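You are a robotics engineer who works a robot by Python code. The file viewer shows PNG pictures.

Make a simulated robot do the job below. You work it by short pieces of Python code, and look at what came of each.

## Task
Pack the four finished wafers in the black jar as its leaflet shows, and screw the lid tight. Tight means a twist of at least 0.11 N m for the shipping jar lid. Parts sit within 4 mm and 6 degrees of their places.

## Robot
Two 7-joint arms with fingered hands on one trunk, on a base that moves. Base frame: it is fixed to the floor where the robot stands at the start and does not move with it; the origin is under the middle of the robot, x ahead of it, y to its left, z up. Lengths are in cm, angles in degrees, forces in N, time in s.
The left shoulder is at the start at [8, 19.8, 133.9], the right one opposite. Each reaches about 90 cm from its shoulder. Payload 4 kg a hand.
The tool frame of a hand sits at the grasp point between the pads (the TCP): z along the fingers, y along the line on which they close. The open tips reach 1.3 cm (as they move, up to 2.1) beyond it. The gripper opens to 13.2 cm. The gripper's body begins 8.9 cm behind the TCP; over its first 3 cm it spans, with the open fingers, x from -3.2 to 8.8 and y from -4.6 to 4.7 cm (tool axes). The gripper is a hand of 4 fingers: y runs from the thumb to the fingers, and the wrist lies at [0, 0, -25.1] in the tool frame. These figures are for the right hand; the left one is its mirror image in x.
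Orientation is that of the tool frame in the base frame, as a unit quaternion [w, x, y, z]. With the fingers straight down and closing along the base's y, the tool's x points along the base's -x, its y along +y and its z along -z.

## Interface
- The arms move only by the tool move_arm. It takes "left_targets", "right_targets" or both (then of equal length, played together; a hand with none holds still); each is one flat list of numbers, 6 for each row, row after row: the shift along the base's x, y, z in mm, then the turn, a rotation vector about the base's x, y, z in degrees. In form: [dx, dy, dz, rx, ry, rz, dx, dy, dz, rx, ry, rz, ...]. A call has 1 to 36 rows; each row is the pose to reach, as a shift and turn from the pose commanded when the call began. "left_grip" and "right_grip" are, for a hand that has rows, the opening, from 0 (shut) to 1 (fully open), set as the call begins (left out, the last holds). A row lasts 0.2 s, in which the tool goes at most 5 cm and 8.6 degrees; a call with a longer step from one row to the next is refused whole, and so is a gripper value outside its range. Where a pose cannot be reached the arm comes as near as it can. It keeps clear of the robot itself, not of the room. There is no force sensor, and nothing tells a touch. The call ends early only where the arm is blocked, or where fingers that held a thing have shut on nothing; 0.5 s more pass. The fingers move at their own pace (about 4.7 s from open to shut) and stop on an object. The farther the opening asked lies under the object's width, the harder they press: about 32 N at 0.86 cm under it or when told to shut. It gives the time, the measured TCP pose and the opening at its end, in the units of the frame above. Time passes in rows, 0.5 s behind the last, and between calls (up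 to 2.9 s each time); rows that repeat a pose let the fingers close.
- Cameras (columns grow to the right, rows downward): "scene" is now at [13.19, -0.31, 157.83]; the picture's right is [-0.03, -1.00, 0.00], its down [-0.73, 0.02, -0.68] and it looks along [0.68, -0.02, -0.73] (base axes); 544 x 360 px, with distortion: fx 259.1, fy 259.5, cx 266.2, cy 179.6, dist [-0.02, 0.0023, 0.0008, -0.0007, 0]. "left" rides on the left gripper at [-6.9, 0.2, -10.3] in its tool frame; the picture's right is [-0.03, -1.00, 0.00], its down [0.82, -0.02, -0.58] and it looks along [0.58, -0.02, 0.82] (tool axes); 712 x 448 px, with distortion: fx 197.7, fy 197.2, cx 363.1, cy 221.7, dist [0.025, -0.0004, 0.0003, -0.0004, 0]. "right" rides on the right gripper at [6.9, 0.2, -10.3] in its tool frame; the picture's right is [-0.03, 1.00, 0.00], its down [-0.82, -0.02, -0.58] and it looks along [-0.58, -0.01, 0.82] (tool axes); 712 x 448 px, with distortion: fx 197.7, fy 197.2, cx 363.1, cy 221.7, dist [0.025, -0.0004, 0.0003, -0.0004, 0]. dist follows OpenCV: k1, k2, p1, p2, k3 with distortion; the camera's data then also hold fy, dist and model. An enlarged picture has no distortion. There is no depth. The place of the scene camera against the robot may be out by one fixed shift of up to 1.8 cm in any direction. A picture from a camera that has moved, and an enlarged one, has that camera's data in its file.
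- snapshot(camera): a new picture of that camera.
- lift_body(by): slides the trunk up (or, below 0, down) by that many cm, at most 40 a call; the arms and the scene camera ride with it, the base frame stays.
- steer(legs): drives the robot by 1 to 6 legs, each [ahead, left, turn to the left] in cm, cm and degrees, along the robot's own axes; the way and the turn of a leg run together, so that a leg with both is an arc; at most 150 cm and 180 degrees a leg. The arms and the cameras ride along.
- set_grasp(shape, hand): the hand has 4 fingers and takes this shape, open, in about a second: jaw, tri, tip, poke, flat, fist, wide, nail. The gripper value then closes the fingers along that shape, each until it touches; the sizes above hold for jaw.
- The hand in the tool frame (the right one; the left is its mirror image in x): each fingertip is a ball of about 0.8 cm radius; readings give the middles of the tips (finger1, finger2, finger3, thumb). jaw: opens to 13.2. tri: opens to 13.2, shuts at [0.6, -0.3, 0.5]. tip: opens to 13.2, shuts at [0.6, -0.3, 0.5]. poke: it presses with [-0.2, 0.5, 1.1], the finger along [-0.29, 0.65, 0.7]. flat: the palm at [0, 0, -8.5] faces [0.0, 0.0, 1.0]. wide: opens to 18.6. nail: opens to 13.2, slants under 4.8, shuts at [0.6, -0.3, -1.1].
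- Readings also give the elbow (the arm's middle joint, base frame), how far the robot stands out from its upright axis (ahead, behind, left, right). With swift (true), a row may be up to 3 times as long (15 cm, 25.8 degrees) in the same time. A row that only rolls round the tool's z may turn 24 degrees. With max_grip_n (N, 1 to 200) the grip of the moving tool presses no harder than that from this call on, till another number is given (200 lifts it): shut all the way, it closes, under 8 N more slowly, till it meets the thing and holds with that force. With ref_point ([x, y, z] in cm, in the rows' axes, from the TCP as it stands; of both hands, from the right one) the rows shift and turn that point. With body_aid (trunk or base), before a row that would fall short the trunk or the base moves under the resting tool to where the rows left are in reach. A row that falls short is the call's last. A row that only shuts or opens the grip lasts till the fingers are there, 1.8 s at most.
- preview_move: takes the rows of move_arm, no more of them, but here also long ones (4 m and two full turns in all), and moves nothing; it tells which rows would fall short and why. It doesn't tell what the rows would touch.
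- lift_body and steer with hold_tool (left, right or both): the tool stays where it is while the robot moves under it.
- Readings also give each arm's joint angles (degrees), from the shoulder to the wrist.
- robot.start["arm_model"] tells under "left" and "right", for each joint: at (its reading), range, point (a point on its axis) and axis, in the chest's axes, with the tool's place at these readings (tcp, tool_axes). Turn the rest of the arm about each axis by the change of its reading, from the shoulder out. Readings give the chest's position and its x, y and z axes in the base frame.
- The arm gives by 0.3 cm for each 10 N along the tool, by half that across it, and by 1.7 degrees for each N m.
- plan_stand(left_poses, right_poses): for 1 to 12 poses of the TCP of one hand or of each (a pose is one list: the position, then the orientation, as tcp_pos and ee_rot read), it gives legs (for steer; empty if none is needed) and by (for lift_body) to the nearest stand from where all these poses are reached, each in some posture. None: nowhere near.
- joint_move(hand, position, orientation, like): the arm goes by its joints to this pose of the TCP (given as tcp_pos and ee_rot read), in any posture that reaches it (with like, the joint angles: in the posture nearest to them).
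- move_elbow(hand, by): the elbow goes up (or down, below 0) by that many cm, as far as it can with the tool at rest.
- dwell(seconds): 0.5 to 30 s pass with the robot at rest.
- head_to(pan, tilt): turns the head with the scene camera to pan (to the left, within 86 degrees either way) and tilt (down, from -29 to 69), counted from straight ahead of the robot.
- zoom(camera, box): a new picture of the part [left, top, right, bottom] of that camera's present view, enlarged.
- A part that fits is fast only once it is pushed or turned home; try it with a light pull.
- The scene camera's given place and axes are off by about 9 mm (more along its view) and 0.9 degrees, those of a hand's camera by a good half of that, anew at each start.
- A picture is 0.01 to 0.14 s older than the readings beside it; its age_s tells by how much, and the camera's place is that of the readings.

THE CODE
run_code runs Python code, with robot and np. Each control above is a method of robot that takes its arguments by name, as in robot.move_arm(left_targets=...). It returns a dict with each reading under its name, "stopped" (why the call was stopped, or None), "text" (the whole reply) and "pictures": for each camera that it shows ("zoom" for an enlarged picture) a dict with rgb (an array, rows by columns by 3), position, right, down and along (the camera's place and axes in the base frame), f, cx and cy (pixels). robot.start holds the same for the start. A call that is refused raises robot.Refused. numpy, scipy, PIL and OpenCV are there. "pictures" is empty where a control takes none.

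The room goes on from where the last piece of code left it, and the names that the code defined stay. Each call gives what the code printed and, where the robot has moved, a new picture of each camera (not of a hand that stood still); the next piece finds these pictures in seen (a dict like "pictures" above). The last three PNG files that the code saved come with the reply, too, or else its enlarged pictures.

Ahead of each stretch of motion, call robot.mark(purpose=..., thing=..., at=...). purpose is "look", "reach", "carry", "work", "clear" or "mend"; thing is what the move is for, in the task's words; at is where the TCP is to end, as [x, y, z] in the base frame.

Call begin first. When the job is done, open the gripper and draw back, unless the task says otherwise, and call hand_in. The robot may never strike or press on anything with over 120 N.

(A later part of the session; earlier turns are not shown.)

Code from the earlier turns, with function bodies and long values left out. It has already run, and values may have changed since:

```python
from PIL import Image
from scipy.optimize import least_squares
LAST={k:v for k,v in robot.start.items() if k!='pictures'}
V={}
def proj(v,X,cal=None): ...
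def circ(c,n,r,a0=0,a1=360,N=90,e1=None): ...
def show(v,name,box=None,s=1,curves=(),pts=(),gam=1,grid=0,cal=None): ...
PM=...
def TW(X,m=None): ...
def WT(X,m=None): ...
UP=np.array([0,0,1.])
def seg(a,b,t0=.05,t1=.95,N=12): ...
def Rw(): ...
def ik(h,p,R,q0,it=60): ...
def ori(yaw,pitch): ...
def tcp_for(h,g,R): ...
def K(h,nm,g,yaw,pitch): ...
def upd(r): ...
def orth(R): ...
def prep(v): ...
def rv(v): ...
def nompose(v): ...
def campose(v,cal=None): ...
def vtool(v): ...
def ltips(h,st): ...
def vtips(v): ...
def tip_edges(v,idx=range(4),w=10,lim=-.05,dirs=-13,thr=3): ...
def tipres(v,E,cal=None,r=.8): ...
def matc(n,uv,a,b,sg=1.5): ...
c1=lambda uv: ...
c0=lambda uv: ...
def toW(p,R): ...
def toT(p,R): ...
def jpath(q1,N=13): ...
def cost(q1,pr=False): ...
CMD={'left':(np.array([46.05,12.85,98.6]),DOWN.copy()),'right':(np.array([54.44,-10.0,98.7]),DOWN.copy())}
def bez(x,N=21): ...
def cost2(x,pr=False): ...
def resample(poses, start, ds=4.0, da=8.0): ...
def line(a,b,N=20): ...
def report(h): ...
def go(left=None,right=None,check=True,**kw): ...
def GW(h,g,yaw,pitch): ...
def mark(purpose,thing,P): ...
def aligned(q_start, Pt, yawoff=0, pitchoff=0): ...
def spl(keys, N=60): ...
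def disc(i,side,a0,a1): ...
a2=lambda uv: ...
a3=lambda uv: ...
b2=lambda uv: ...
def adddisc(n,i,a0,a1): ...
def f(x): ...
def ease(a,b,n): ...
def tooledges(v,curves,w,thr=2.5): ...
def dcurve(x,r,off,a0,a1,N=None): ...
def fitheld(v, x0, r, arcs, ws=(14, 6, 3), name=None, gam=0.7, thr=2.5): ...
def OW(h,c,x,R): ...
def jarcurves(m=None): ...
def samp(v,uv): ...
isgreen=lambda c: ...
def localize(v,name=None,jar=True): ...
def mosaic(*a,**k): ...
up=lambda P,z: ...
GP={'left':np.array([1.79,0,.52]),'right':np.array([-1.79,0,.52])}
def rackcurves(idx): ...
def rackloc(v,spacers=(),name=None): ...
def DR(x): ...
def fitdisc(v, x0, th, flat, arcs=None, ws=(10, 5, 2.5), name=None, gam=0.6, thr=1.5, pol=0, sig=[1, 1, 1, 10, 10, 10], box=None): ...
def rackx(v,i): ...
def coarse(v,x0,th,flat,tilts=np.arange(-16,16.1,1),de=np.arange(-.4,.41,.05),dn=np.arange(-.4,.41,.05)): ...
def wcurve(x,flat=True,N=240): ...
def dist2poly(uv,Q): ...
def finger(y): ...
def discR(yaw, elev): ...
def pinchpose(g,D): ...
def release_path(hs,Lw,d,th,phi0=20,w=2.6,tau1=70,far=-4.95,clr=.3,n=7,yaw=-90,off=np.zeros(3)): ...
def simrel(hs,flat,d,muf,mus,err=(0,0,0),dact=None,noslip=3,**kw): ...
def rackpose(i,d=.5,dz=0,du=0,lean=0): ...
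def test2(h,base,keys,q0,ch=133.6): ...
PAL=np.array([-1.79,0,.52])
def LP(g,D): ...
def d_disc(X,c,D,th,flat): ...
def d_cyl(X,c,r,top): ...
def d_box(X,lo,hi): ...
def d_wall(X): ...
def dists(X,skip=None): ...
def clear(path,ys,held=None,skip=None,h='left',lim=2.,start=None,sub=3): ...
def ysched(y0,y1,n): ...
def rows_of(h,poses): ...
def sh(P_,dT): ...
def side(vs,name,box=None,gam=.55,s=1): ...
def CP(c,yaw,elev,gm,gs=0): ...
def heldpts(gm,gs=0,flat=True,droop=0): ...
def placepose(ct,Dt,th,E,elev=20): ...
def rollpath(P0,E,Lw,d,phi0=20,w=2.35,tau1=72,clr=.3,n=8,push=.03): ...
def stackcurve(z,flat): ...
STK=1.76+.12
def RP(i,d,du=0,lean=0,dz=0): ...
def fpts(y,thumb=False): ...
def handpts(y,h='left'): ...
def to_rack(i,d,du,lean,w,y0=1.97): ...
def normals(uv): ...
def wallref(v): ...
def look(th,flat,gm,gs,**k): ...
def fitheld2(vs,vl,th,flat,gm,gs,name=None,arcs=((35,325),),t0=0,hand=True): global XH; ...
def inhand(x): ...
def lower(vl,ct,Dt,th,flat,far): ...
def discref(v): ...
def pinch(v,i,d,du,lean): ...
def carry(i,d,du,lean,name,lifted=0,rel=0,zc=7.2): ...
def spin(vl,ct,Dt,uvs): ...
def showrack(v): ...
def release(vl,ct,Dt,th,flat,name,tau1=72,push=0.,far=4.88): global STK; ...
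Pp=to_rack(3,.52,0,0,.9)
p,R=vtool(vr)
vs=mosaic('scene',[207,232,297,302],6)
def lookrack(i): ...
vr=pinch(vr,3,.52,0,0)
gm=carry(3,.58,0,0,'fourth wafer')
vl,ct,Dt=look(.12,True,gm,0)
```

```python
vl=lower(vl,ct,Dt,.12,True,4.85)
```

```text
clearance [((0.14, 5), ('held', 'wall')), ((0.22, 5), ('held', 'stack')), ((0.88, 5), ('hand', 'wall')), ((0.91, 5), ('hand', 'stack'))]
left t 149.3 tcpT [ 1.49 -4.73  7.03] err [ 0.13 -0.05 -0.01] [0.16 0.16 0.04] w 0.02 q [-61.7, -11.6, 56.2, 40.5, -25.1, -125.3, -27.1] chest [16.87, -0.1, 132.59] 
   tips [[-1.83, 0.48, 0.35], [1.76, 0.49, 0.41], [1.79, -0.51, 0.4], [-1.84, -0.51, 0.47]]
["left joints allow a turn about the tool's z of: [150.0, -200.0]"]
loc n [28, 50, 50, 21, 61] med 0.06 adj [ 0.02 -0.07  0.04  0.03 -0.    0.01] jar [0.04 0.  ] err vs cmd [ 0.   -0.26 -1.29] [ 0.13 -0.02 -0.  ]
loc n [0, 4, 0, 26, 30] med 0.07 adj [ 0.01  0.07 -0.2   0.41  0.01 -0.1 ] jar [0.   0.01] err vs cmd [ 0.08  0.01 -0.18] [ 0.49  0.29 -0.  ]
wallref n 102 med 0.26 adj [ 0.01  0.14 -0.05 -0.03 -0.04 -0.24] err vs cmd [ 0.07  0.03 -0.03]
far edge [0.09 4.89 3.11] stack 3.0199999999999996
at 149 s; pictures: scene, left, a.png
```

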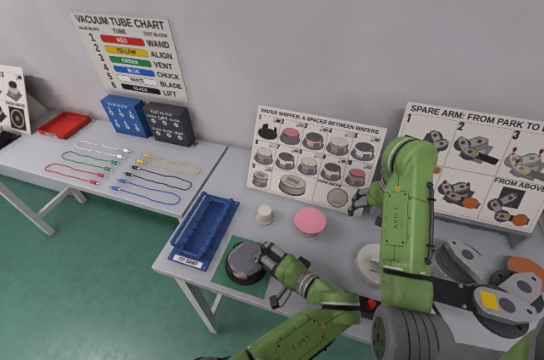

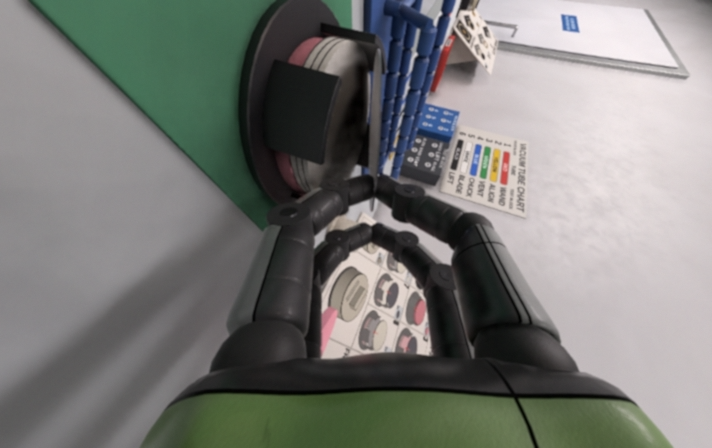

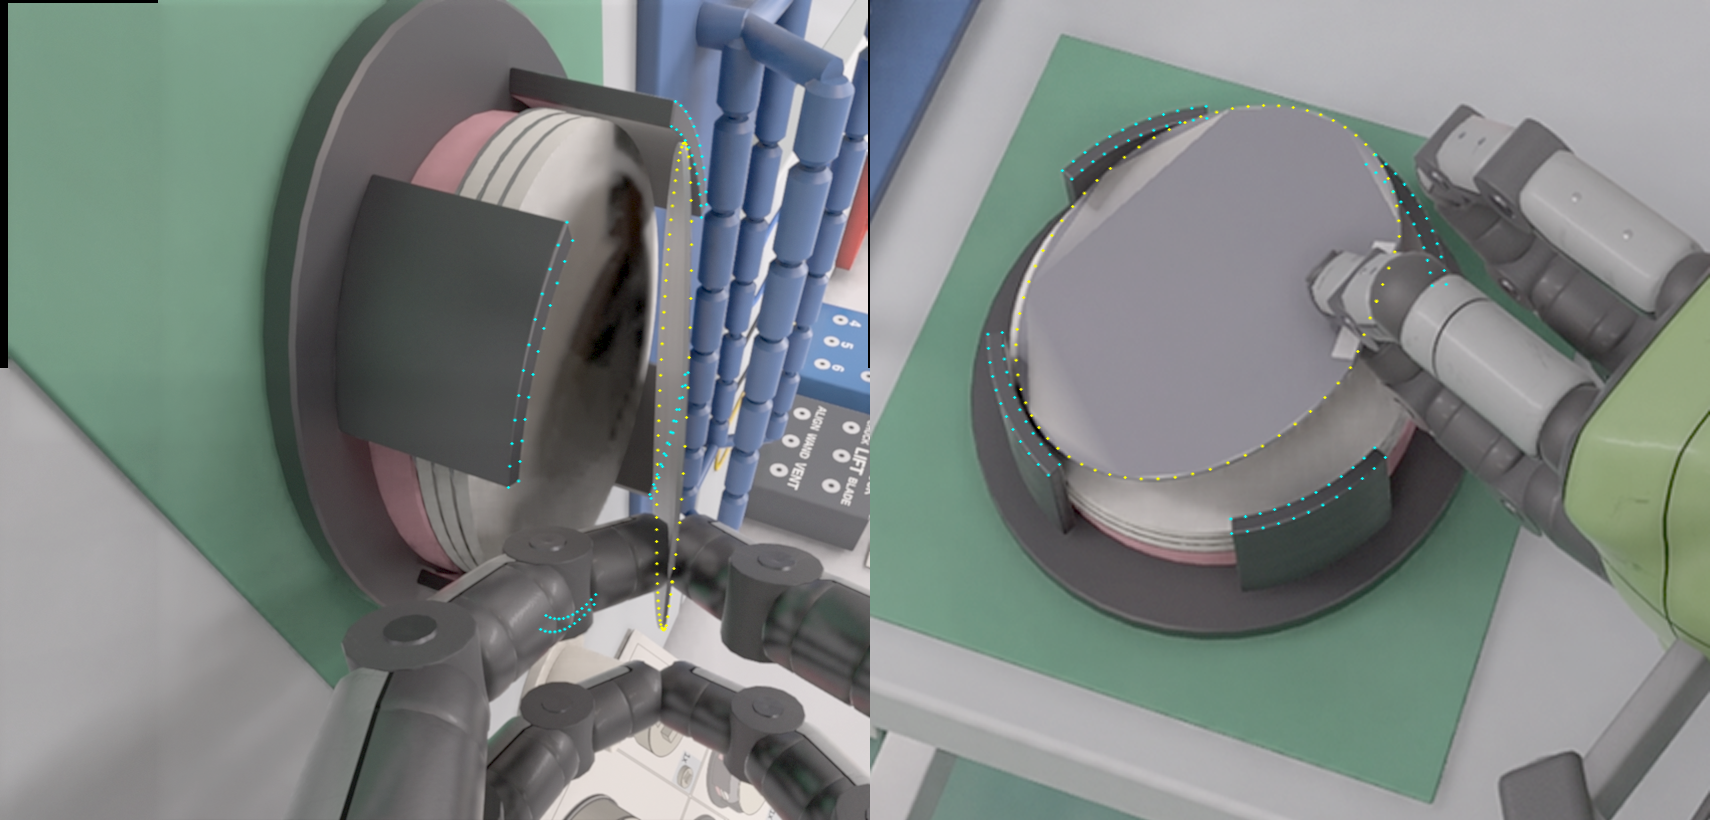

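```python
release(vl,ct,Dt,.12,True,'fourth wafer',72,-.02)
```

```text
lower tip [-0.02 -4.22  4.66] -> [-0.06 -4.99  4.12]
clearance [((0.28, 5), ('hand', 'stack')), ((0.71, 0), ('hand', 'wall'))]
left t 153.7 tcpT [ 1.3  -4.55  5.97] err [-0.04 -0.01 -0.06] [-0.    0.23  0.57] w 2.38 q [-41.1, -41.8, 73.3, 73.6, 7.0, -95.2, -50.0] chest [16.94, -0.18, 132.67] 
   tips [[-1.76, 2.01, 0.47], [1.86, 1.98, 0.48], [1.86, -1.83, 0.43], [-1.8, -1.98, 0.49]]
["left joints allow a turn about the tool's z of: [120.0, -220.0]"]
loc n [2, 11, 0, 17, 31] med 0.31 adj [ 0.01  0.1   0.06 -0.12  0.   -0.  ] jar [0.   0.01] err vs cmd [-0.07  0.08  0.05] [-0.11  0.2   0.54]
wallref n 147 med 0.38 adj [ 0.05  0.12 -0.03 -0.02 -0.28 -0.17] err vs cmd [-0.02  0.1   0.01]
at 154 s; pictures: scene, left, b.png
```

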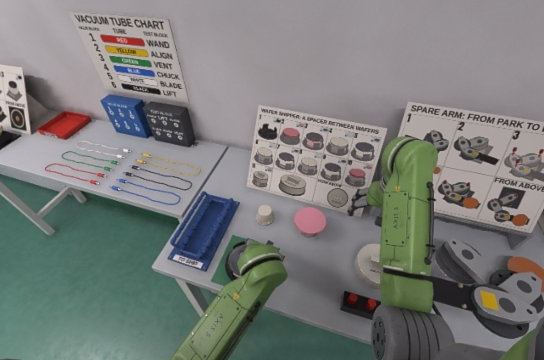

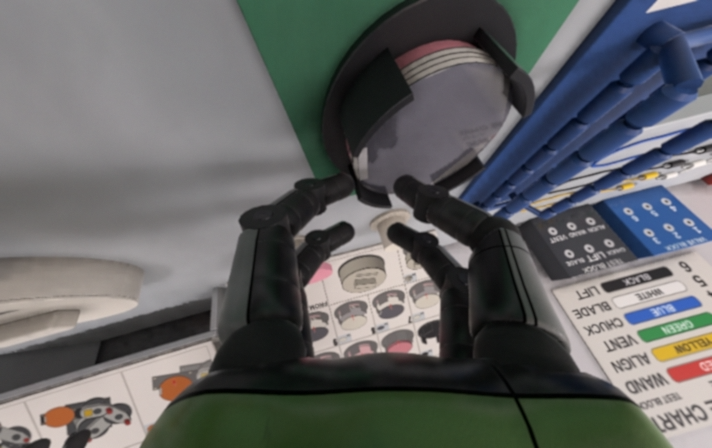

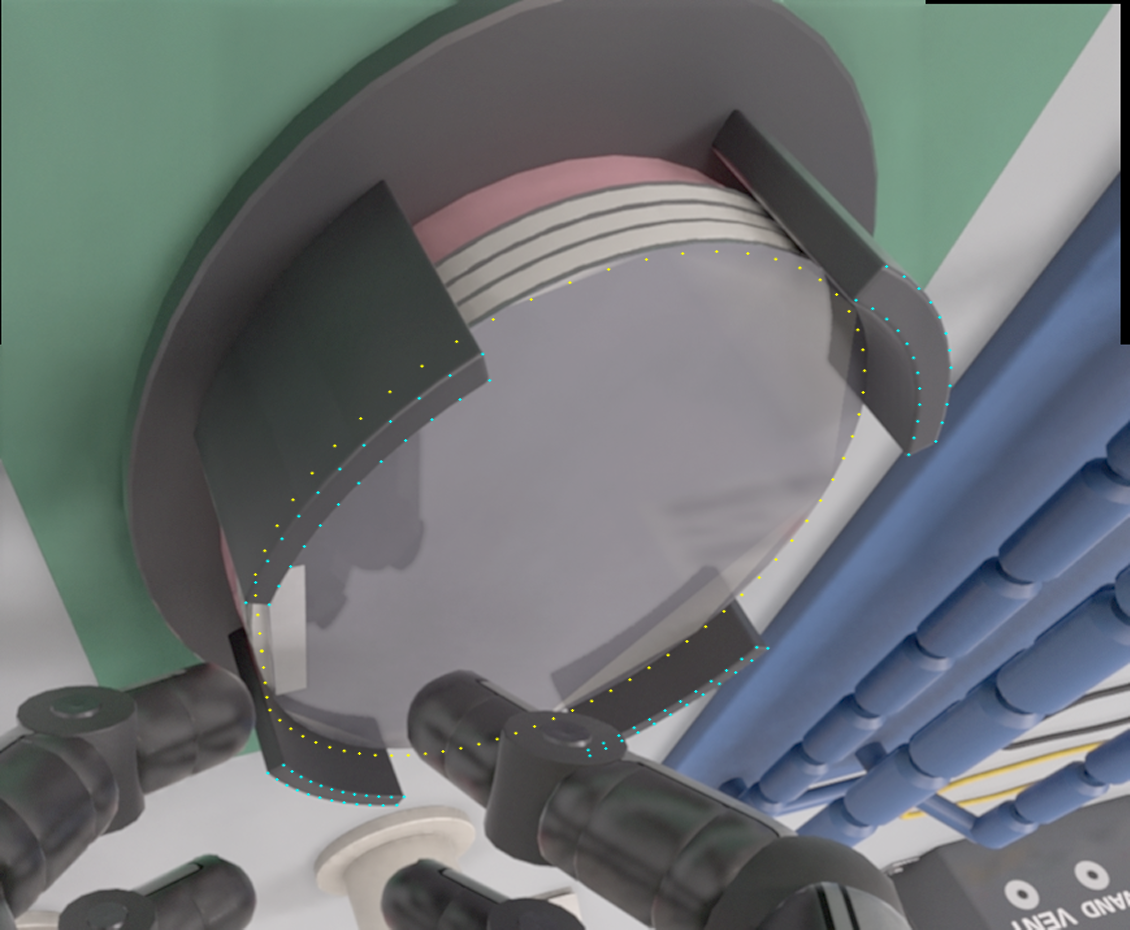

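```python
vj=mosaic('left',[290,0,580,240],3);localize(vj,jar=False);vj['adj']*=.5;wallref(vj)
V['l_lid']=mosaic('left',[0,230,180,370],4);V['l_lid']['adj']=vj['adj'].copy()
show(V['l_lid'],'a.png',s=1.3,gam=.7)
s=robot.snapshot(camera='right');Image.fromarray(s['pictures']['right']['rgb']).resize((1424,896)).save('b.png')
print({k:np.round(v,2) for k,v in PM.items()});print(V.keys())
```

```text
loc n [2, 11, 0, 17, 28] med 0.33 adj [ 0.01  0.07  0.04 -0.04 -0.02  0.02] jar [0.   0.01] err vs cmd [-0.06  0.06  0.04] [-0.02  0.21  0.56]
wallref n 148 med 0.36 adj [ 0.05  0.12 -0.03 -0.02 -0.27 -0.17] err vs cmd [-0.02  0.1   0.01]
{'Cx': np.float64(62.45), 'Cy': np.float64(4.08), 'zt': np.float64(85.05), 'th': np.float64(-20.99), 'hm': np.float64(8.01), 'ju': np.float64(0.0), 'jv': np.float64(0.01), 'jy': np.float64(0.0), 'Rb': np.float64(6.38), 'hb': np.float64(0.76), 'ri': np.float64(5.18), 'ro': np.float64(5.52), 'hw': np.float64(4.1), 'al': np.float64(20.73), 'f1u': np.float64(17.48), 'f1v': np.float64(0.01), 'f2u': np.float64(17.49), 'f2v': np.float64(-14.98), 'rf': np.float64(4.93), 'hf': np.float64(5.41), 'tf': np.float64(0.93), 'dv': np.float64(16.99), 'dh': np.float64(6.52), 'rd': np.float64(4.99), 'rs': np.float64(5.0), 'lu': np.float64(10.08), 'lv': np.float64(-36.84), 'rl': np.float64(6.29), 'hl': np.float64(3.6), 'd0': np.float64(-0.95), 'd1': np.float64(1.92), 'd2': np.float64(4.72), 'd3': np.float64(7.46), 'd4': np.float64(10.27), 'd5': np.float64(13.06), 'd6': np.float64(15.85), 'tw': np.float64(0.12), 'ts': np.float64(0.33), 'hmat': np.float64(0.1)}
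dict_keys(['s0', 'r0', 'l0', 's1', 'r1', 'l1', 'l2', 'r2', 'l3', 'r3', 'l4', 'r4', 'r5', 'r5z', 'r6', 's2', 'l5', 'l6', 'l7', 'l8', 'l9', 'l10', 'l11', 's3', 'l12', 's4', 'l13', 'l14', 'l15', 's5', 'l_lid'])
at 154 s; pictures: a.png, b.png
```

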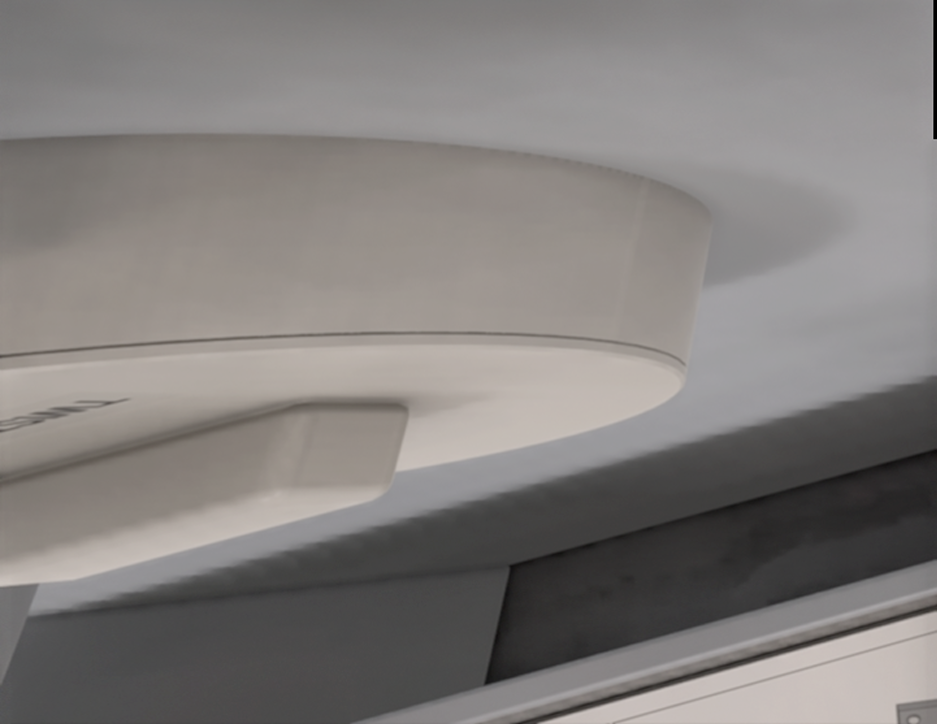

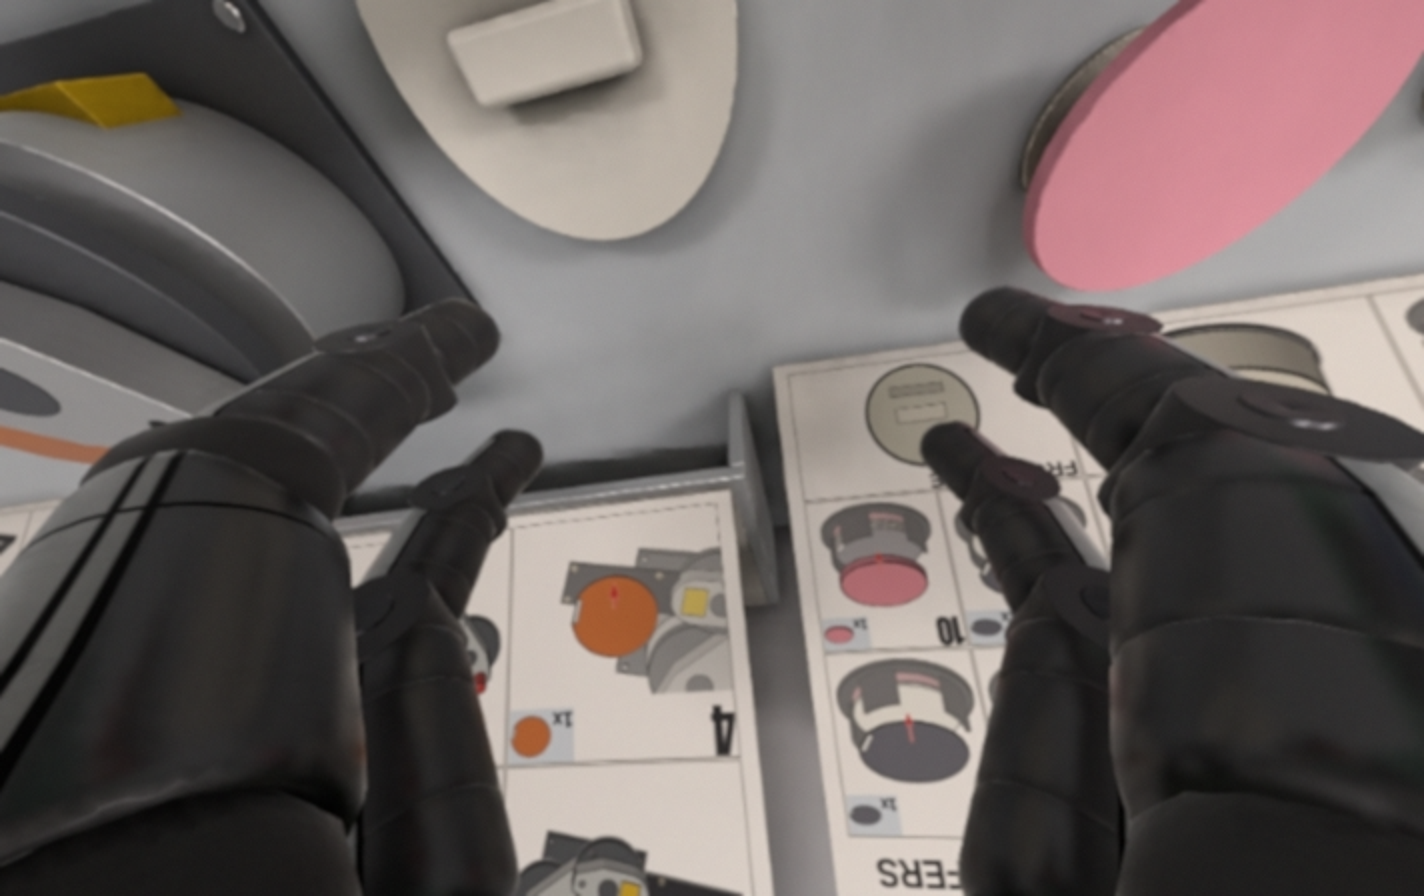

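```python
V['r_lid']=mosaic('right',[160,0,712,170],3);V['r_lid']['adj']=np.zeros(6)
LM=dict(u=10.,v=-37.,r=6.3,h=3.9,a=2.8,b=1.0,hh=1.8,yaw=0.)
def boxc(L):
    a,b,h0,h1=L['a'],L['b'],L['h'],L['h']+L['hh'];c=[(b,a),(b,-a),(-b,-a),(-b,a),(b,a)];out=[]
    for p,q in zip(c,c[1:]):
        out+=[seg([*p,h0],[*q,h0],0,1,10),seg([*p,h1],[*q,h1],0,1,10),seg([*p,h0],[*p,h1],0,1,5)]
    return np.vstack(out)@rv([0,0,L['yaw']]).T
def lidc(L): return [TW(np.vstack([circ([L['u'],L['v'],h],UP,L['r'],0,360,90) for h in(0,L['h'])])),TW(boxc(L)+[L['u'],L['v'],0])]
def showlid(L,keys=('l_lid','r_lid','s1')):
    for k,n in zip(keys,('a.png','b.png','c.png')):
        v=V[k];uv=proj(v,np.vstack(lidc(L)));H,W=v['rgb'].shape[:2]
        box=[max(0,uv[:,0].min()-40),max(0,uv[:,1].min()-40),min(W,uv[:,0].max()+40),min(H,uv[:,1].max()+40)];s=1100/max(box[2]-box[0],box[3]-box[1]);print(k,np.round(box),round(s,3))
        show(v,n,box,s,curves=lidc(L),gam=.9,grid=50)
showlid(LM)
```

```text
l_lid [  0.  66. 580. 518.] 1.898
r_lid [  0.   0. 652. 402.] 1.688
s1 [ 978.  711. 1304. 1028.] 3.375
at 154 s; pictures: a.png, b.png, c.png
```

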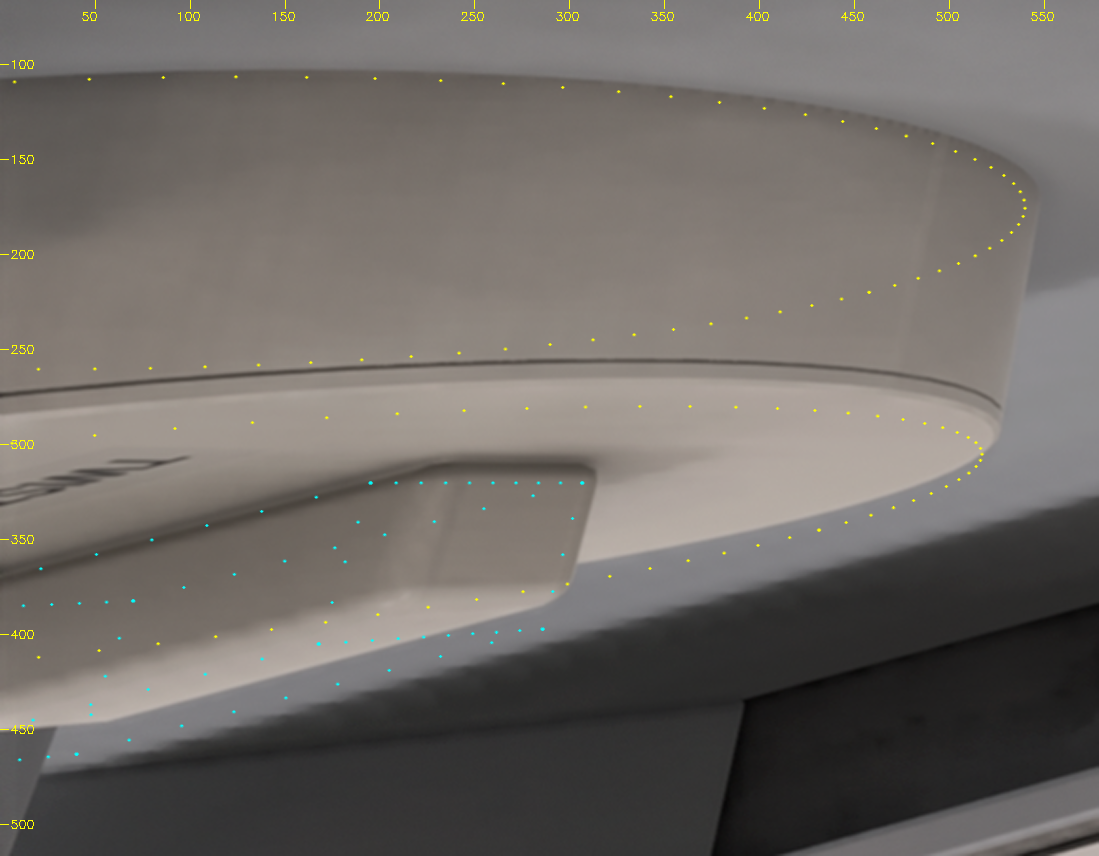

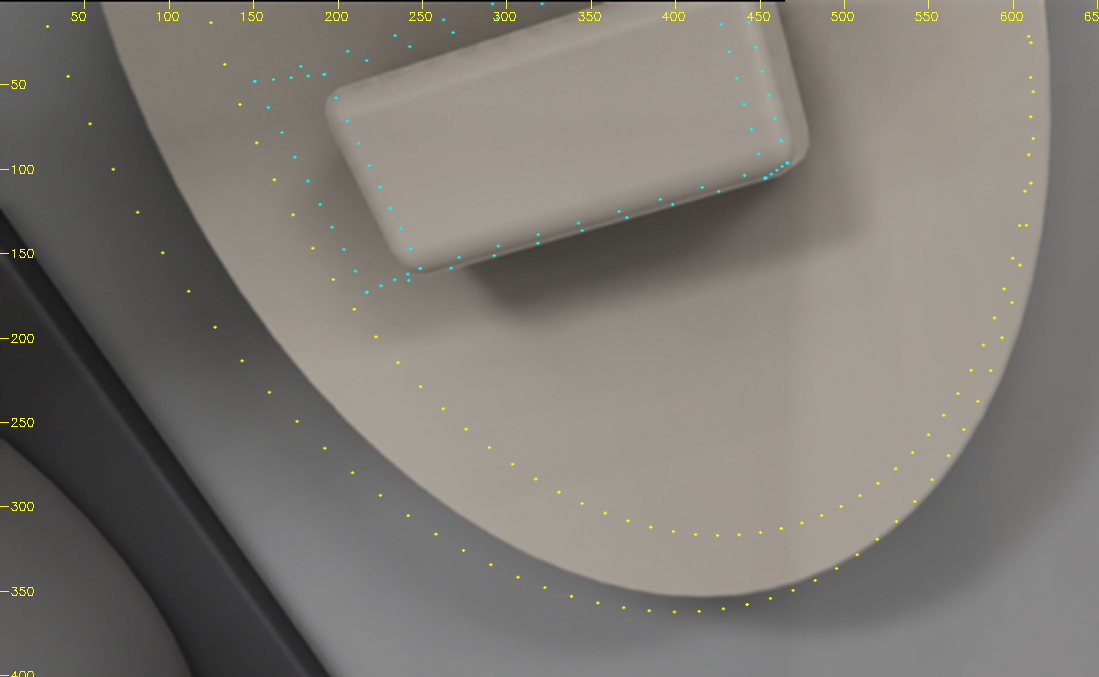

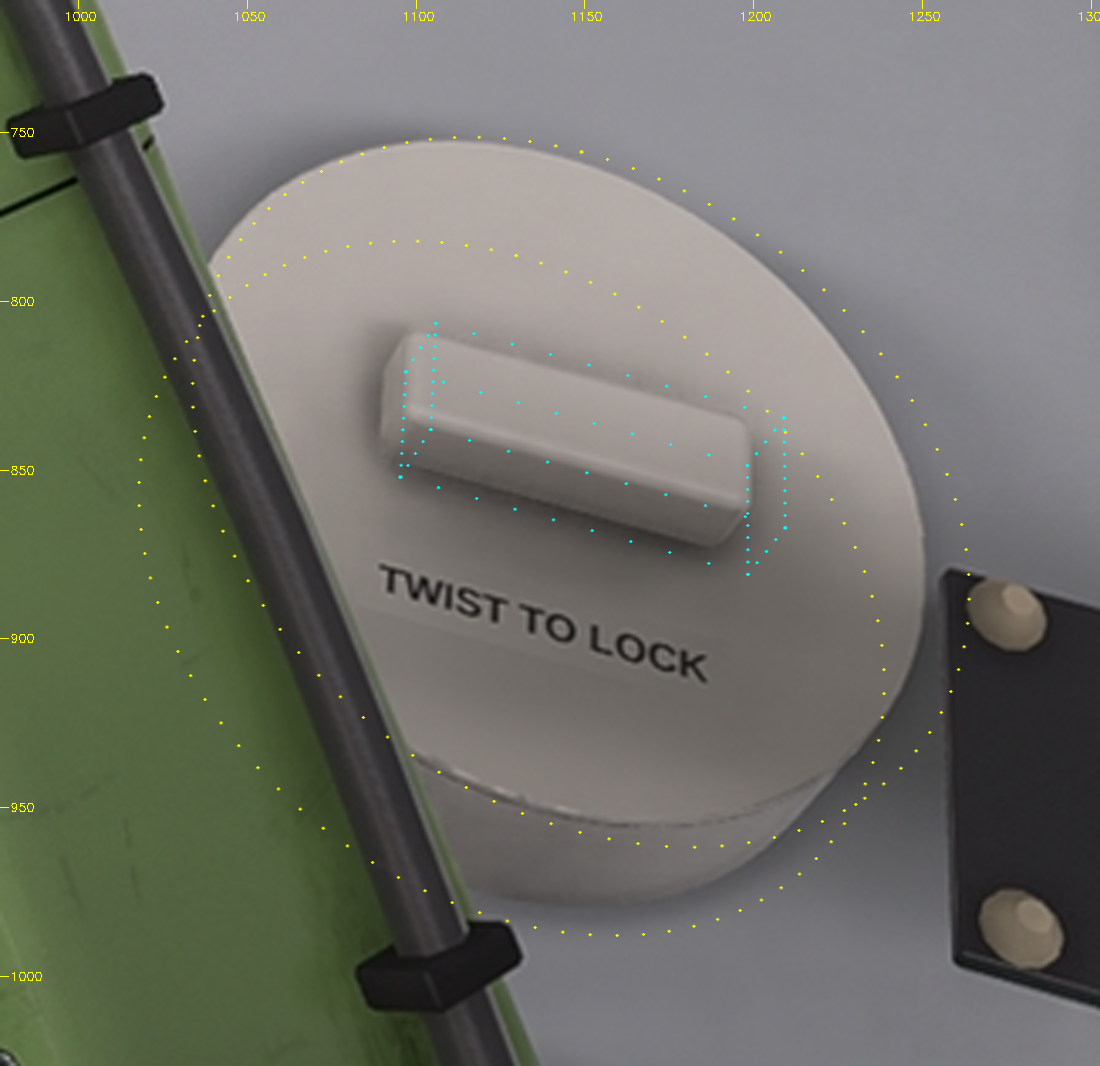

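```python
def dp(pts,s,o): return (np.array(pts,float)+.5)/s-.5+o
OBS=[('l_lid',0,dp([(14,77),(163,70),(307,69),(440,72),(562,78),(719,93),(846,110),(932,129),(1000,152),(1030,175)],1.898,[0,66])),
('l_lid',1,dp([(14,412),(175,399),(397,385),(585,378),(760,379),(880,388),(960,405),(950,470),(850,505),(720,537),(600,560)],1.898,[0,66])),
('r_lid',1,dp([(104,10),(150,129),(215,250),(300,375),(400,474),(500,543),(600,583),(700,596),(800,577),(900,514),(980,410),(1030,280),(1049,150),(1046,30)],1.688,[0,0])),
('s1',1,dp([(215,250),(300,173),(440,140),(560,157),(700,218),(820,322),(900,450),(924,560),(905,670),(850,755),(760,805),(640,822),(520,803),(430,768)],3.375,[978,711])),
('s1',0,dp([(480,893),(580,902),(680,887),(760,850)],3.375,[978,711]))]
def cdist(v,cu,pts):
    uv=proj(v,cu);out=[]
    for p in pts:
        i=np.argmin(np.linalg.norm(uv-p,axis=1));t=uv[(i+1)%len(uv)]-uv[i-1];t/=np.linalg.norm(t);out.append((p-uv[i])@[t[1],-t[0]])
    return np.array(out)
A0={k:V[k]['adj'].copy() for k in('l_lid','r_lid','s1')}
def f(x):
    for i,k in enumerate(A0): V[k]['adj']=A0[k]+x[4+6*i:10+6*i]
    return np.concatenate([cdist(V[k],TW(circ([x[0],x[1],x[3]*t],UP,x[2],0,359.5,720)),p)/(1.5 if k!='s1' else .7) for k,t,p in OBS]+[x[4:]/np.tile([.12,.12,.12,.15,.15,.15],3)])
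s=least_squares(f,np.r_[10,-36.7,6.1,3.6,np.zeros(18)],loss='soft_l1',diff_step=None);f(s.x);print(s.x.round(2),np.abs(s.fun).mean())
LM.update(u=s.x[0],v=s.x[1],r=s.x[2],h=s.x[3],a=2.75,b=.85,hh=1.6);showlid(LM)
```

```text
[ 10.05 -36.54   6.1    3.67   0.02  -0.08   0.06   0.05   0.11   0.01  -0.02   0.06   0.01   0.06   0.04  -0.    -0.01   0.01   0.01   0.07   0.04   0.  ] 0.5168651472456548
l_lid [  0.  62. 588. 486.] 1.869
r_lid [  0.   0. 661. 393.] 1.665
s1 [ 975.  712. 1291. 1019.] 3.478
at 154 s; pictures: a.png, b.png, c.png
```

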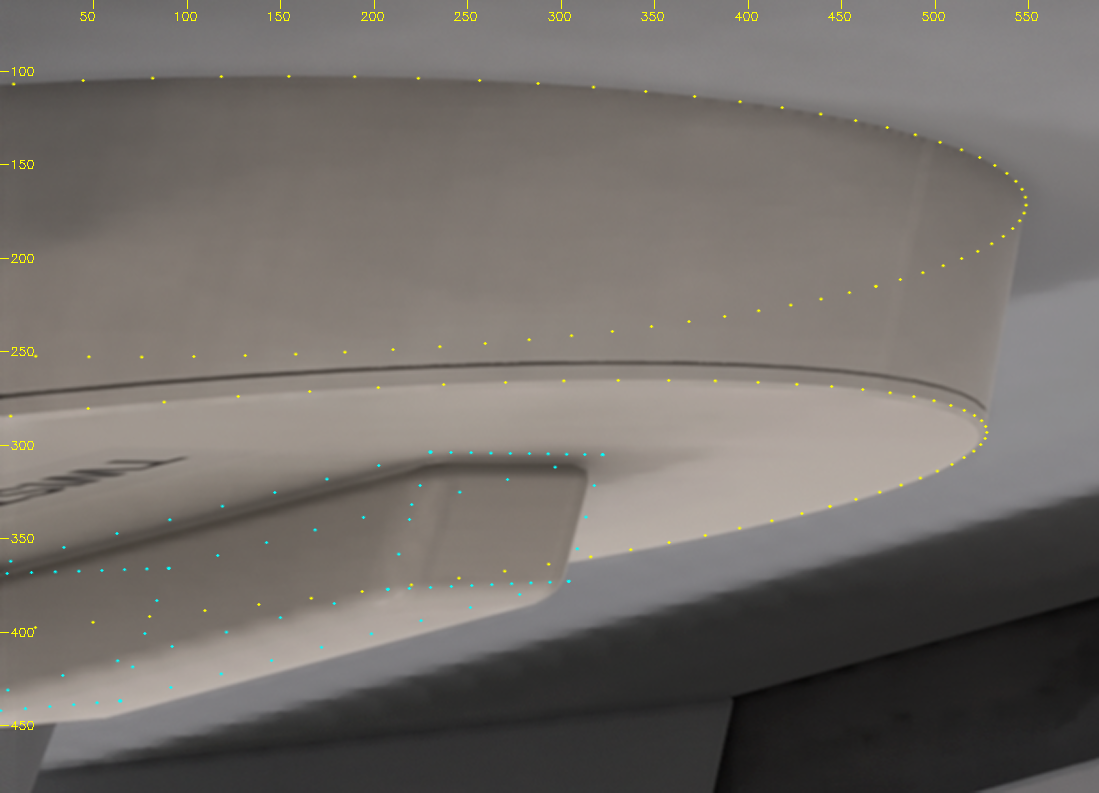

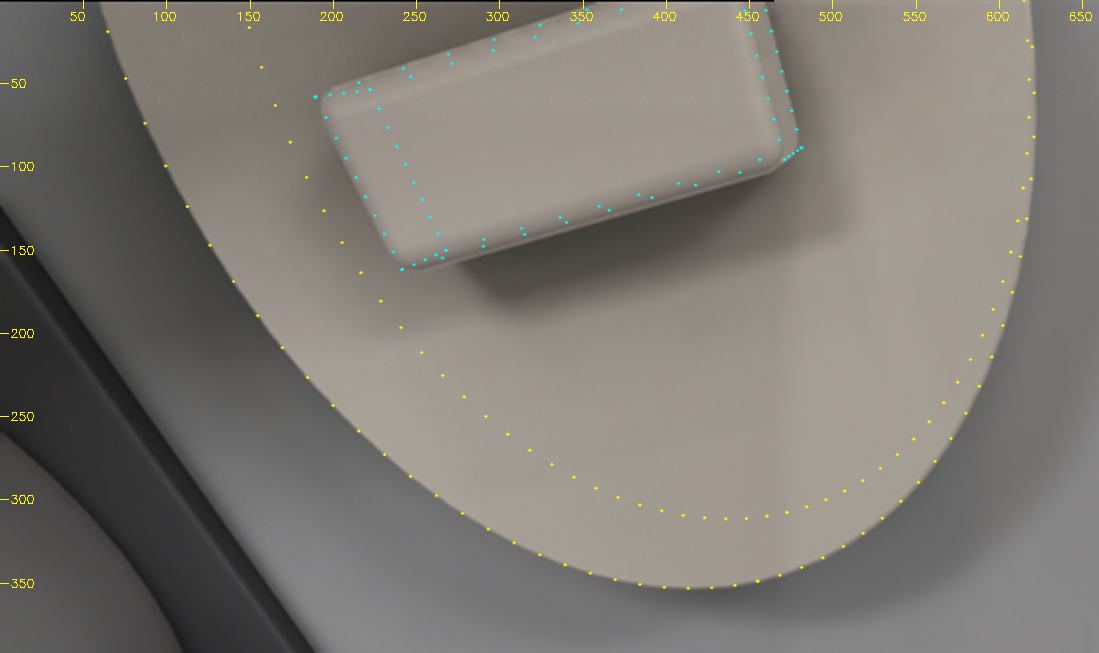

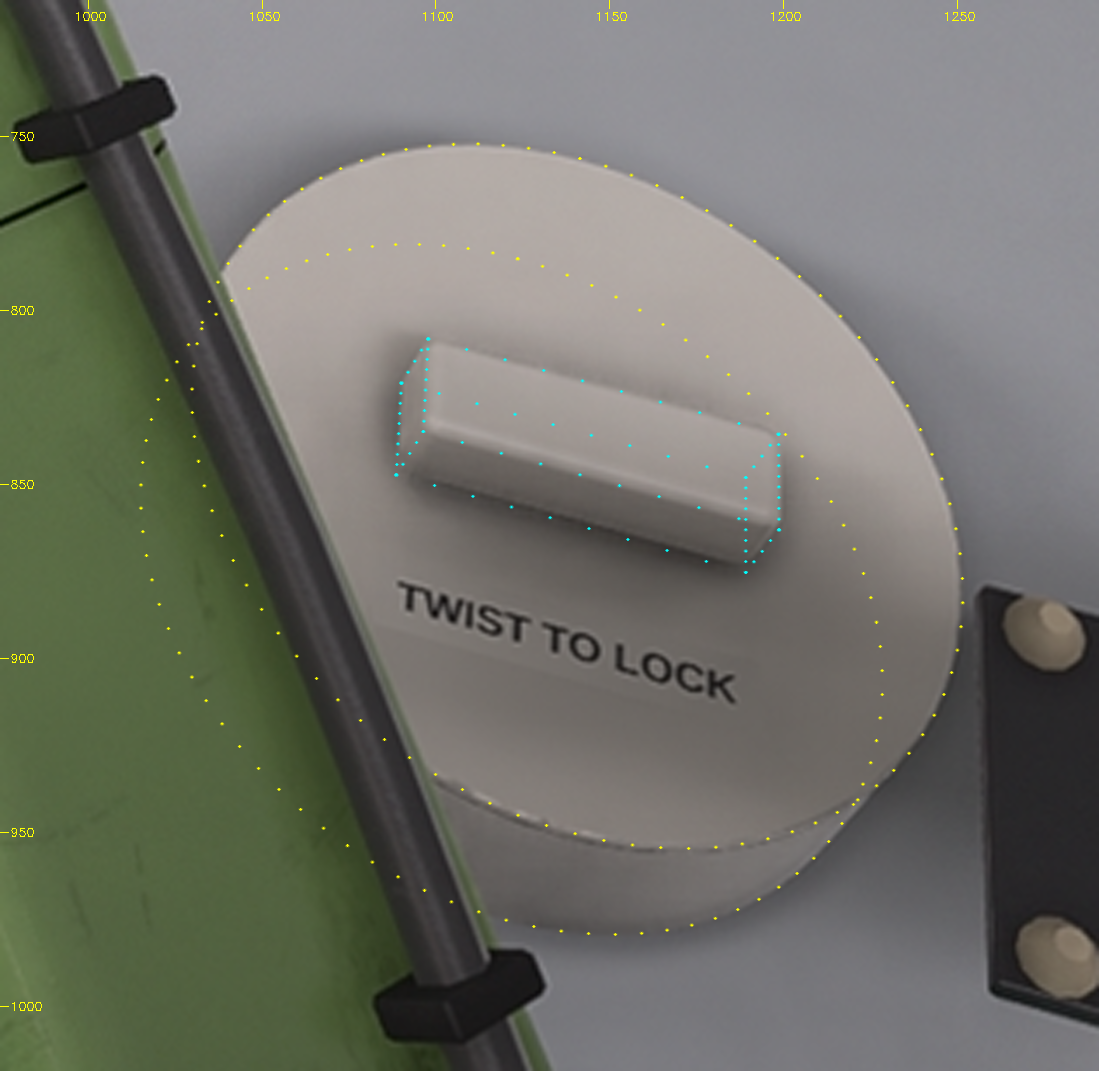

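```python
LM.update(b=.9,hh=1.65)
for y in (1.7,6.2,6.9,7.17,7.4): print(y,np.round(fpts(y,False),2).tolist(),np.round(fpts(y,True),2).tolist())
am=robot.start['arm_model']
for h in('left','right'): print(h,am[h])
print(GP)
print({k:v for k,v in LAST.items() if k not in('pictures','text','arm_model')})
```

```text
1.7 [[3.4, -10.1], [4.38, -4.33], [3.25, -1.1], [1.7, 0.52]] [[3.4, -10.1], [4.13, -4.63], [2.77, -1.53], [1.7, 0.52]]
6.2 [[3.4, -10.1], [5.96, -5.21], [6.53, -1.81], [6.2, 0.52]] [[3.4, -10.1], [5.96, -5.21], [6.53, -1.81], [6.2, 0.52]]
6.9 [[3.4, -10.1], [5.86, -5.16], [6.74, -1.82], [6.9, 0.52]] [[3.4, -10.1], [5.86, -5.16], [6.74, -1.82], [6.9, 0.52]]
7.17 [[3.4, -10.1], [5.68, -5.07], [6.72, -1.79], [7.17, 0.52]] [[3.4, -10.1], [5.68, -5.07], [6.72, -1.79], [7.17, 0.52]]
7.4 [[3.4, -10.1], [5.34, -4.93], [6.56, -1.71], [7.4, 0.52]] [[3.4, -10.1], [5.34, -4.93], [6.56, -1.71], [7.4, 0.52]]
left {'at': [-18.17, -66.46, 85.53, 99.1, 105.83, 163.86, -146.01], 'range': [[-107.0, 107.0], [-66.0, 124.0], [-26.0, 95.0], [2.0, 147.0], [-164.0, 164.0], [-164.0, 164.0], [-172.0, 172.0]], 'point': [[7.9, 19.74, 10.03], [7.91, 19.74, 0.02], [-6.72, 24.54, -6.69], [1.74, 21.77, -21.39], [11.54, 18.55, -19.95], [28.91, 12.85, -10.14], [28.93, 12.84, -17.14]], 'axis': [[-0.0007, -0.0001, 1.0], [-0.3118, -0.9501, -0.0003], [-0.3118, -0.9501, -0.0003], [-0.3118, -0.9501, -0.0003], [-0.8373, 0.275, -0.4726], [-0.7193, 0.4845, 0.4978], [-0.0028, 0.0006, 1.0]], 'slides': [False, False, False, False, False, False, False], 'tcp': [28.98, 12.83, -35.27], 'tool_axes': [[-1.0, 0.0, -0.0028], [0.0, 1.0, -0.0006], [0.0028, -0.0006, -1.0]]}
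right {'at': [-18.26, -45.41, 89.89, 73.59, 105.83, 163.87, 34.09], 'range': [[-107.0, 107.0], [-66.0, 124.0], [-26.0, 95.0], [2.0, 147.0], [-164.0, 164.0], [-164.0, 164.0], [-172.0, 172.0]], 'point': [[7.9, -19.77, 10.02], [7.91, -19.77, 0.02], [-3.44, -23.51, -11.78], [10.18, -19.02, -21.23], [19.97, -15.79, -19.81], [37.35, -10.06, -10.03], [37.36, -10.05, -17.03]], 'axis': [[0.0007, 0.0001, -1.0], [0.3133, -0.9497, 0.0001], [0.3133, -0.9497, 0.0001], [0.3133, -0.9497, 0.0001], [0.8377, 0.2764, 0.4711], [0.7177, 0.4855, -0.4992], [0.001, 0.0004, -1.0]], 'slides': [False, False, False, False, False, False, False], 'tcp': [37.38, -10.05, -35.17], 'tool_axes': [[-1.0, 0.0001, -0.001], [0.0001, 1.0, 0.0004], [0.001, 0.0004, -1.0]]}
{'left': array([-1.79,  0.  ,  0.52]), 'right': array([-1.79,  0.  ,  0.52])}
{'stopped': None, 'time_s': 153.7, 'left_tcp_pos': [62.04, -0.63, 91.02], 'left_ee_rot': [-0.073, 0.928, -0.238, 0.278], 'left_gripper_width': 2.38, 'left_shape': 'jaw', 'left_fingertips': [[-1.76, 2.01, 0.47], [1.86, 1.98, 0.48], [1.86, -1.83, 0.43], [-1.8, -1.98, 0.49]], 'left_joint angles': [-41.1, -41.8, 73.3, 73.6, 7.0, -95.2, -50.0], 'left_elbow': [25.62, 19.17, 107.92], 'right_tcp_pos': [66.86, -31.96, 100.4], 'right_ee_rot': [0.1, 0.267, 0.958, -0.029], 'right_gripper_width': 11.14, 'right_shape': 'jaw', 'right_fingertips': [[1.75, 6.48, 0.5], [-1.84, 6.41, 0.45], [-1.76, -6.46, 0.41], [1.85, -6.36, 0.46]], 'right_joint angles': [14.4, -21.9, 86.1, 55.8, 123.0, 139.4, 51.8], 'right_elbow': [35.13, -22.25, 113.18], 'trunk travel left (down, up)': [-73.8, 10.2], 'robot x, y, heading': [16.92, -0.15, 0.2], 'stands out': [56.2, 27.5, 35.5, 40.0], 'chest position': [16.94, -0.18, 132.67], 'chest axes': [[1.0, 0.0019, -0.0014], [-0.0019, 1.0, 0.0006], [0.0014, -0.0006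, 1.0]], 'head pan, tilt': [-1.9, 46.8], "left joints allow a turn about the tool's z of": [120.0, -220.0], "right joints allow a turn about the tool's z of": [140.0, -230.0]}
at 154 s; pictures: none, as the robot has not moved
```

```python
qr=LAST['right_joint angles'];ql=LAST['left_joint angles']
def RT(h,g,yaw,pitch): R=ori(yaw,pitch);return tcp_for(h,g,R),R
keys=[('foam2',*RT('right',[17,-15,5.15],0,0)),('jar',*RT('right',[-.5,0,4],0,0)),('up',np.array([3,-8,10.]),ori(20,0)),('mid',np.array([8,-25,11.]),ori(70,0)),('lid',np.array([10.05,-36.54,5.1]),ori(90,0)),('lidup',np.array([9,-33,10.]),ori(100,0)),('mid',np.array([5,-17,11.]),ori(175,0)),('jar',np.array([0,0,11.]),ori(250,0)),('jar',np.array([0,0,6.]),ori(250,0))]
def holdT(yaw,tau,c,h=.95):
    R=ori(yaw,90-tau);g=rv([0,0,yaw])@np.array([-c,0,h]);return tcp_for('left',g,R),R
for ch in(132.7,137,141):
    print('ch',ch);test2('right',(17,0,0),keys,qr,ch)
    for yaw in(0,-20):
        test2('left',(17,0,0),[('up',np.array([1,-4,12.]),toT(*CMD['left'])[1]),('wait',*holdT(yaw,40,12,6)),('hold',*holdT(yaw,38,4))],ql,ch)
show(V['s1'],'a.png',s=.9,gam=.8);print(V['s1']['rgb'].shape,V['s0']['rgb'].shape,V['r1']['rgb'].shape)
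V['s_sp']=mosaic('scene',[330,210,544,360],3);V['s_sp']['adj']=np.zeros(6);show(V['s_sp'],'b.png',s=1.6,gam=.8,grid=50);
```

```text
ch 132.7
   foam2 [ -5.  -1.  63.  43. 131. 133.  67.] err 0.0 bend 105 wristT [ 15. -15.  31.] elbT [-12. -29.  26.] elb [ 24. -18. -21.] blade 13
   jar [-35.  -9.  63.  54. 128. 137.  94.] err 0.0 bend 107 wristT [-2.  0. 30.] elbT [-19. -25.  24.] elb [ 19. -12. -24.] blade 20
   up [-22. -21.  84.  48. 123. 144.  56.] err 0.0 bend 111 wristT [ 3. -8. 35.] elbT [-19. -28.  28.] elb [ 18. -16. -20.] blade 18
   mid [  4. -36.  95.  52. 123. 144. -20.] err 0.0 bend 111 wristT [  8. -25.  36.] elbT [-20. -34.  29.] elb [ 14. -20. -19.] blade 13
   lid [ 22. -35.  89.  49. 134. 129. -48.] err 0.0 bend 103 wristT [ 10. -37.  30.] elbT [-21. -36.  27.] elb [ 13. -22. -21.] blade 7
   lidup [ 17. -38.  95.  53. 125. 141. -61.] err 0.0 bend 110 wristT [  9. -33.  35.] elbT [-21. -35.  28.] elb [ 13. -21. -19.] blade 9
   mid [ -10.  -35.   95.   50.  123.  144. -111.] err 0.0 bend 111 wristT [  5. -17.  36.] elbT [-21. -32.  29.] elb [ 15. -19. -19.] blade 15
   jar [ -32.  -11.   89.   27.  130.  134. -156.] err 0.0 bend 106 wristT [ 0. -0. 36.] elbT [-18. -24.  31.] elb [ 20. -12. -16.] blade 22
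   jar [ -32.  -11.   81.   30.  136.  126. -151.] err 0.0 bend 101 wristT [ 0. -0. 31.] elbT [-18. -25.  29.] elb [ 20. -12. -19.] blade 21
   up [ -40.  -45.   80.   78.   12. -105.  -50.] err 0.0 bend 86 wristT [-12.  -9.  33.] elbT [-40.   1.  24.] elb [  9.  19. -23.] blade 31
   wait [ -77.  -66.   24.  125.  -34.  -74. -172.] err 4.8 bend 62 wristT [-37.  -4.  19.] elbT [-54.  21.  26.] elb [  2.  43. -22.] blade 41
   hold [ -14.  -66.   57.   87. -164.   31. -124.] err 6.8 bend 27 wristT [-26.   3.  14.] elbT [-55.  -1.  24.] elb [ -6.  23. -24.] blade 42
   up [ -40.  -45.   80.   78.   12. -105.  -50.] err 0.0 bend 86 wristT [-12.  -9.  33.] elbT [-40.   1.  24.] elb [  9.  19. -23.] blade 31
   wait [ 25. -66.  50. 108.  72. -87.  43.] err 0.0 bend 73 wristT [-31.  11.  21.] elbT [-52. -11.  24.] elb [ -7.  13. -24.] blade 47
   hold [  3. -52.  45.  95.  60. -63.  48.] err 0.0 bend 54 wristT [-24.   9.  15.] elbT [-52.  -4.  20.] elb [ -4.  19. -27.] blade 44
ch 137
   foam2 [ -5.  -0.  56.  44. 136. 125.  73.] err 0.0 bend 100 wristT [ 15. -15.  31.] elbT [-12. -29.  29.] elb [ 24. -18. -23.] blade 14
   jar [-35.  -8.  56.  54. 134. 128. 100.] err 0.0 bend 102 wristT [-2.  0. 30.] elbT [-19. -25.  27.] elb [ 18. -13. -25.] blade 20
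   up [-22. -19.  75.  52. 128. 137.  61.] err 0.0 bend 107 wristT [ 3. -8. 35.] elbT [-19. -29.  29.] elb [ 17. -16. -22.] blade 19
   mid [  4. -38.  94.  48. 132. 131. -10.] err 0.0 bend 104 wristT [  8. -25.  36.] elbT [-21. -34.  32.] elb [ 14. -20. -20.] blade 14
   lid [ 22. -35.  88.  43. 141. 117. -41.] err 0.0 bend 95 wristT [ 10. -37.  30.] elbT [-21. -36.  31.] elb [ 13. -22. -21.] blade 9
   lidup [ 17. -40.  95.  47. 135. 127. -51.] err 0.0 bend 102 wristT [  9. -33.  35.] elbT [-22. -35.  32.] elb [ 13. -21. -20.] blade 9
   mid [ -10.  -37.   95.   45.  133.  129. -101.] err 0.0 bend 103 wristT [  5. -17.  36.] elbT [-21. -33.  33.] elb [ 14. -19. -19.] blade 17
   jar [ -32.  -12.   88.   22.  138.  122. -149.] err 0.0 bend 99 wristT [ 0. -0. 36.] elbT [-18. -25.  35.] elb [ 20. -12. -17.] blade 24
   jar [ -32.  -11.   80.   24.  142.  114. -144.] err 0.0 bend 93 wristT [ 0. -0. 31.] elbT [-18. -25.  33.] elb [ 20. -12. -19.] blade 23
   up [-40. -44.  75.  76.   8. -97. -51.] err 0.0 bend 81 wristT [-12.  -9.  33.] elbT [-41.   1.  27.] elb [  8.  20. -25.] blade 31
   wait [ -72.  -66.   30.  113.  -40.  -64. -172.] err 4.4 bend 54 wristT [-37.  -4.  19.] elbT [-55.  19.  29.] elb [  1.  41. -22.] blade 41
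   hold [ -17.  -66.   63.   73. -164.   21. -118.] err 5.6 bend 18 wristT [-26.   2.  15.] elbT [-53.   0.  28.] elb [ -4.  23. -24.] blade 41
   up [-40. -44.  75.  76.   8. -97. -51.] err 0.0 bend 81 wristT [-12.  -9.  33.] elbT [-41.   1.  27.] elb [  8.  20. -25.] blade 31
   wait [ 25. -66.  52.  98.  72. -80.  34.] err 0.0 bend 67 wristT [-31.  11.  21.] elbT [-52. -10.  28.] elb [ -7.  13. -24.] blade 47
   hold [  3. -51.  47.  84.  62. -56.  38.] err 0.0 bend 48 wristT [-24.   9.  15.] elbT [-51.  -3.  24.] elb [ -3.  19. -28.] blade 44
ch 141
   foam2 [ -5.   2.  50.  44. 141. 117.  77.] err 0.0 bend 95 wristT [ 15. -15.  31.] elbT [-12. -29.  32.] elb [ 24. -18. -24.] blade 15
   jar [-35.  -6.  50.  53. 139. 119. 105.] err 0.0 bend 97 wristT [-2.  0. 30.] elbT [-20. -25.  30.] elb [ 18. -13. -26.] blade 22
   up [-22. -18.  67.  54. 133. 130.  66.] err 0.0 bend 103 wristT [ 3. -8. 35.] elbT [-19. -29.  32.] elb [ 17. -16. -24.] blade 20
   mid [  4. -35.  84.  52. 136. 126.  -7.] err 0.0 bend 101 wristT [  8. -25.  36.] elbT [-21. -34.  34.] elb [ 13. -20. -22.] blade 14
   lid [ 22. -32.  78.  45. 143. 112. -38.] err 0.0 bend 92 wristT [ 10. -37.  30.] elbT [-21. -36.  33.] elb [ 13. -22. -23.] blade 9
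   lidup [ 17. -38.  88.  47. 139. 120. -47.] err 0.0 bend 97 wristT [  9. -33.  35.] elbT [-22. -35.  35.] elb [ 13. -21. -21.] blade 9
   mid [-10. -37.  95.  38. 140. 118. -94.] err 0.0 bend 96 wristT [  5. -17.  36.] elbT [-21. -33.  37.] elb [ 14. -19. -19.] blade 19
   jar [ -32.  -11.   86.   18.  143.  113. -144.] err 0.0 bend 92 wristT [ 0. -0. 36.] elbT [-18. -25.  38.] elb [ 20. -12. -17.] blade 26
   jar [ -32.   -9.   77.   19.  147.  105. -140.] err 0.0 bend 87 wristT [ 0. -0. 31.] elbT [-18. -24.  36.] elb [ 20. -12. -19.] blade 25
   up [-40. -42.  70.  74.   5. -90. -52.] err 0.0 bend 76 wristT [-12.  -9.  33.] elbT [-41.   1.  30.] elb [  8.  20. -26.] blade 31
   wait [ -66.  -66.   36.  100.  -47.  -53. -172.] err 3.9 bend 46 wristT [-36.  -3.  19.] elbT [-55.  16.  33.] elb [ -1.  39. -23.] blade 41
   hold [ -20.  -66.   73.   54. -164.   10. -111.] err 4.4 bend 9 wristT [-25.   1.  15.] elbT [-50.   1.  33.] elb [ -1.  23. -23.] blade 41
   up [-40. -42.  70.  74.   5. -90. -52.] err 0.0 bend 76 wristT [-12.  -9.  33.] elbT [-41.   1.  30.] elb [  8.  20. -26.] blade 31
   wait [ 25. -66.  56.  86.  72. -74.  25.] err 0.0 bend 63 wristT [-31.  11.  21.] elbT [-51.  -9.  32.] elb [ -5.  14. -24.] blade 47
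   hold [  3. -50.  50.  72.  67. -50.  28.] err 0.0 bend 43 wristT [-24.   9.  15.] elbT [-49.  -3.  28.] elb [ -1.  19. -28.] blade 44
(1228, 1607, 3) (1259, 1651, 3) (1436, 2434, 3)
at 154 s; pictures: a.png, b.png
```

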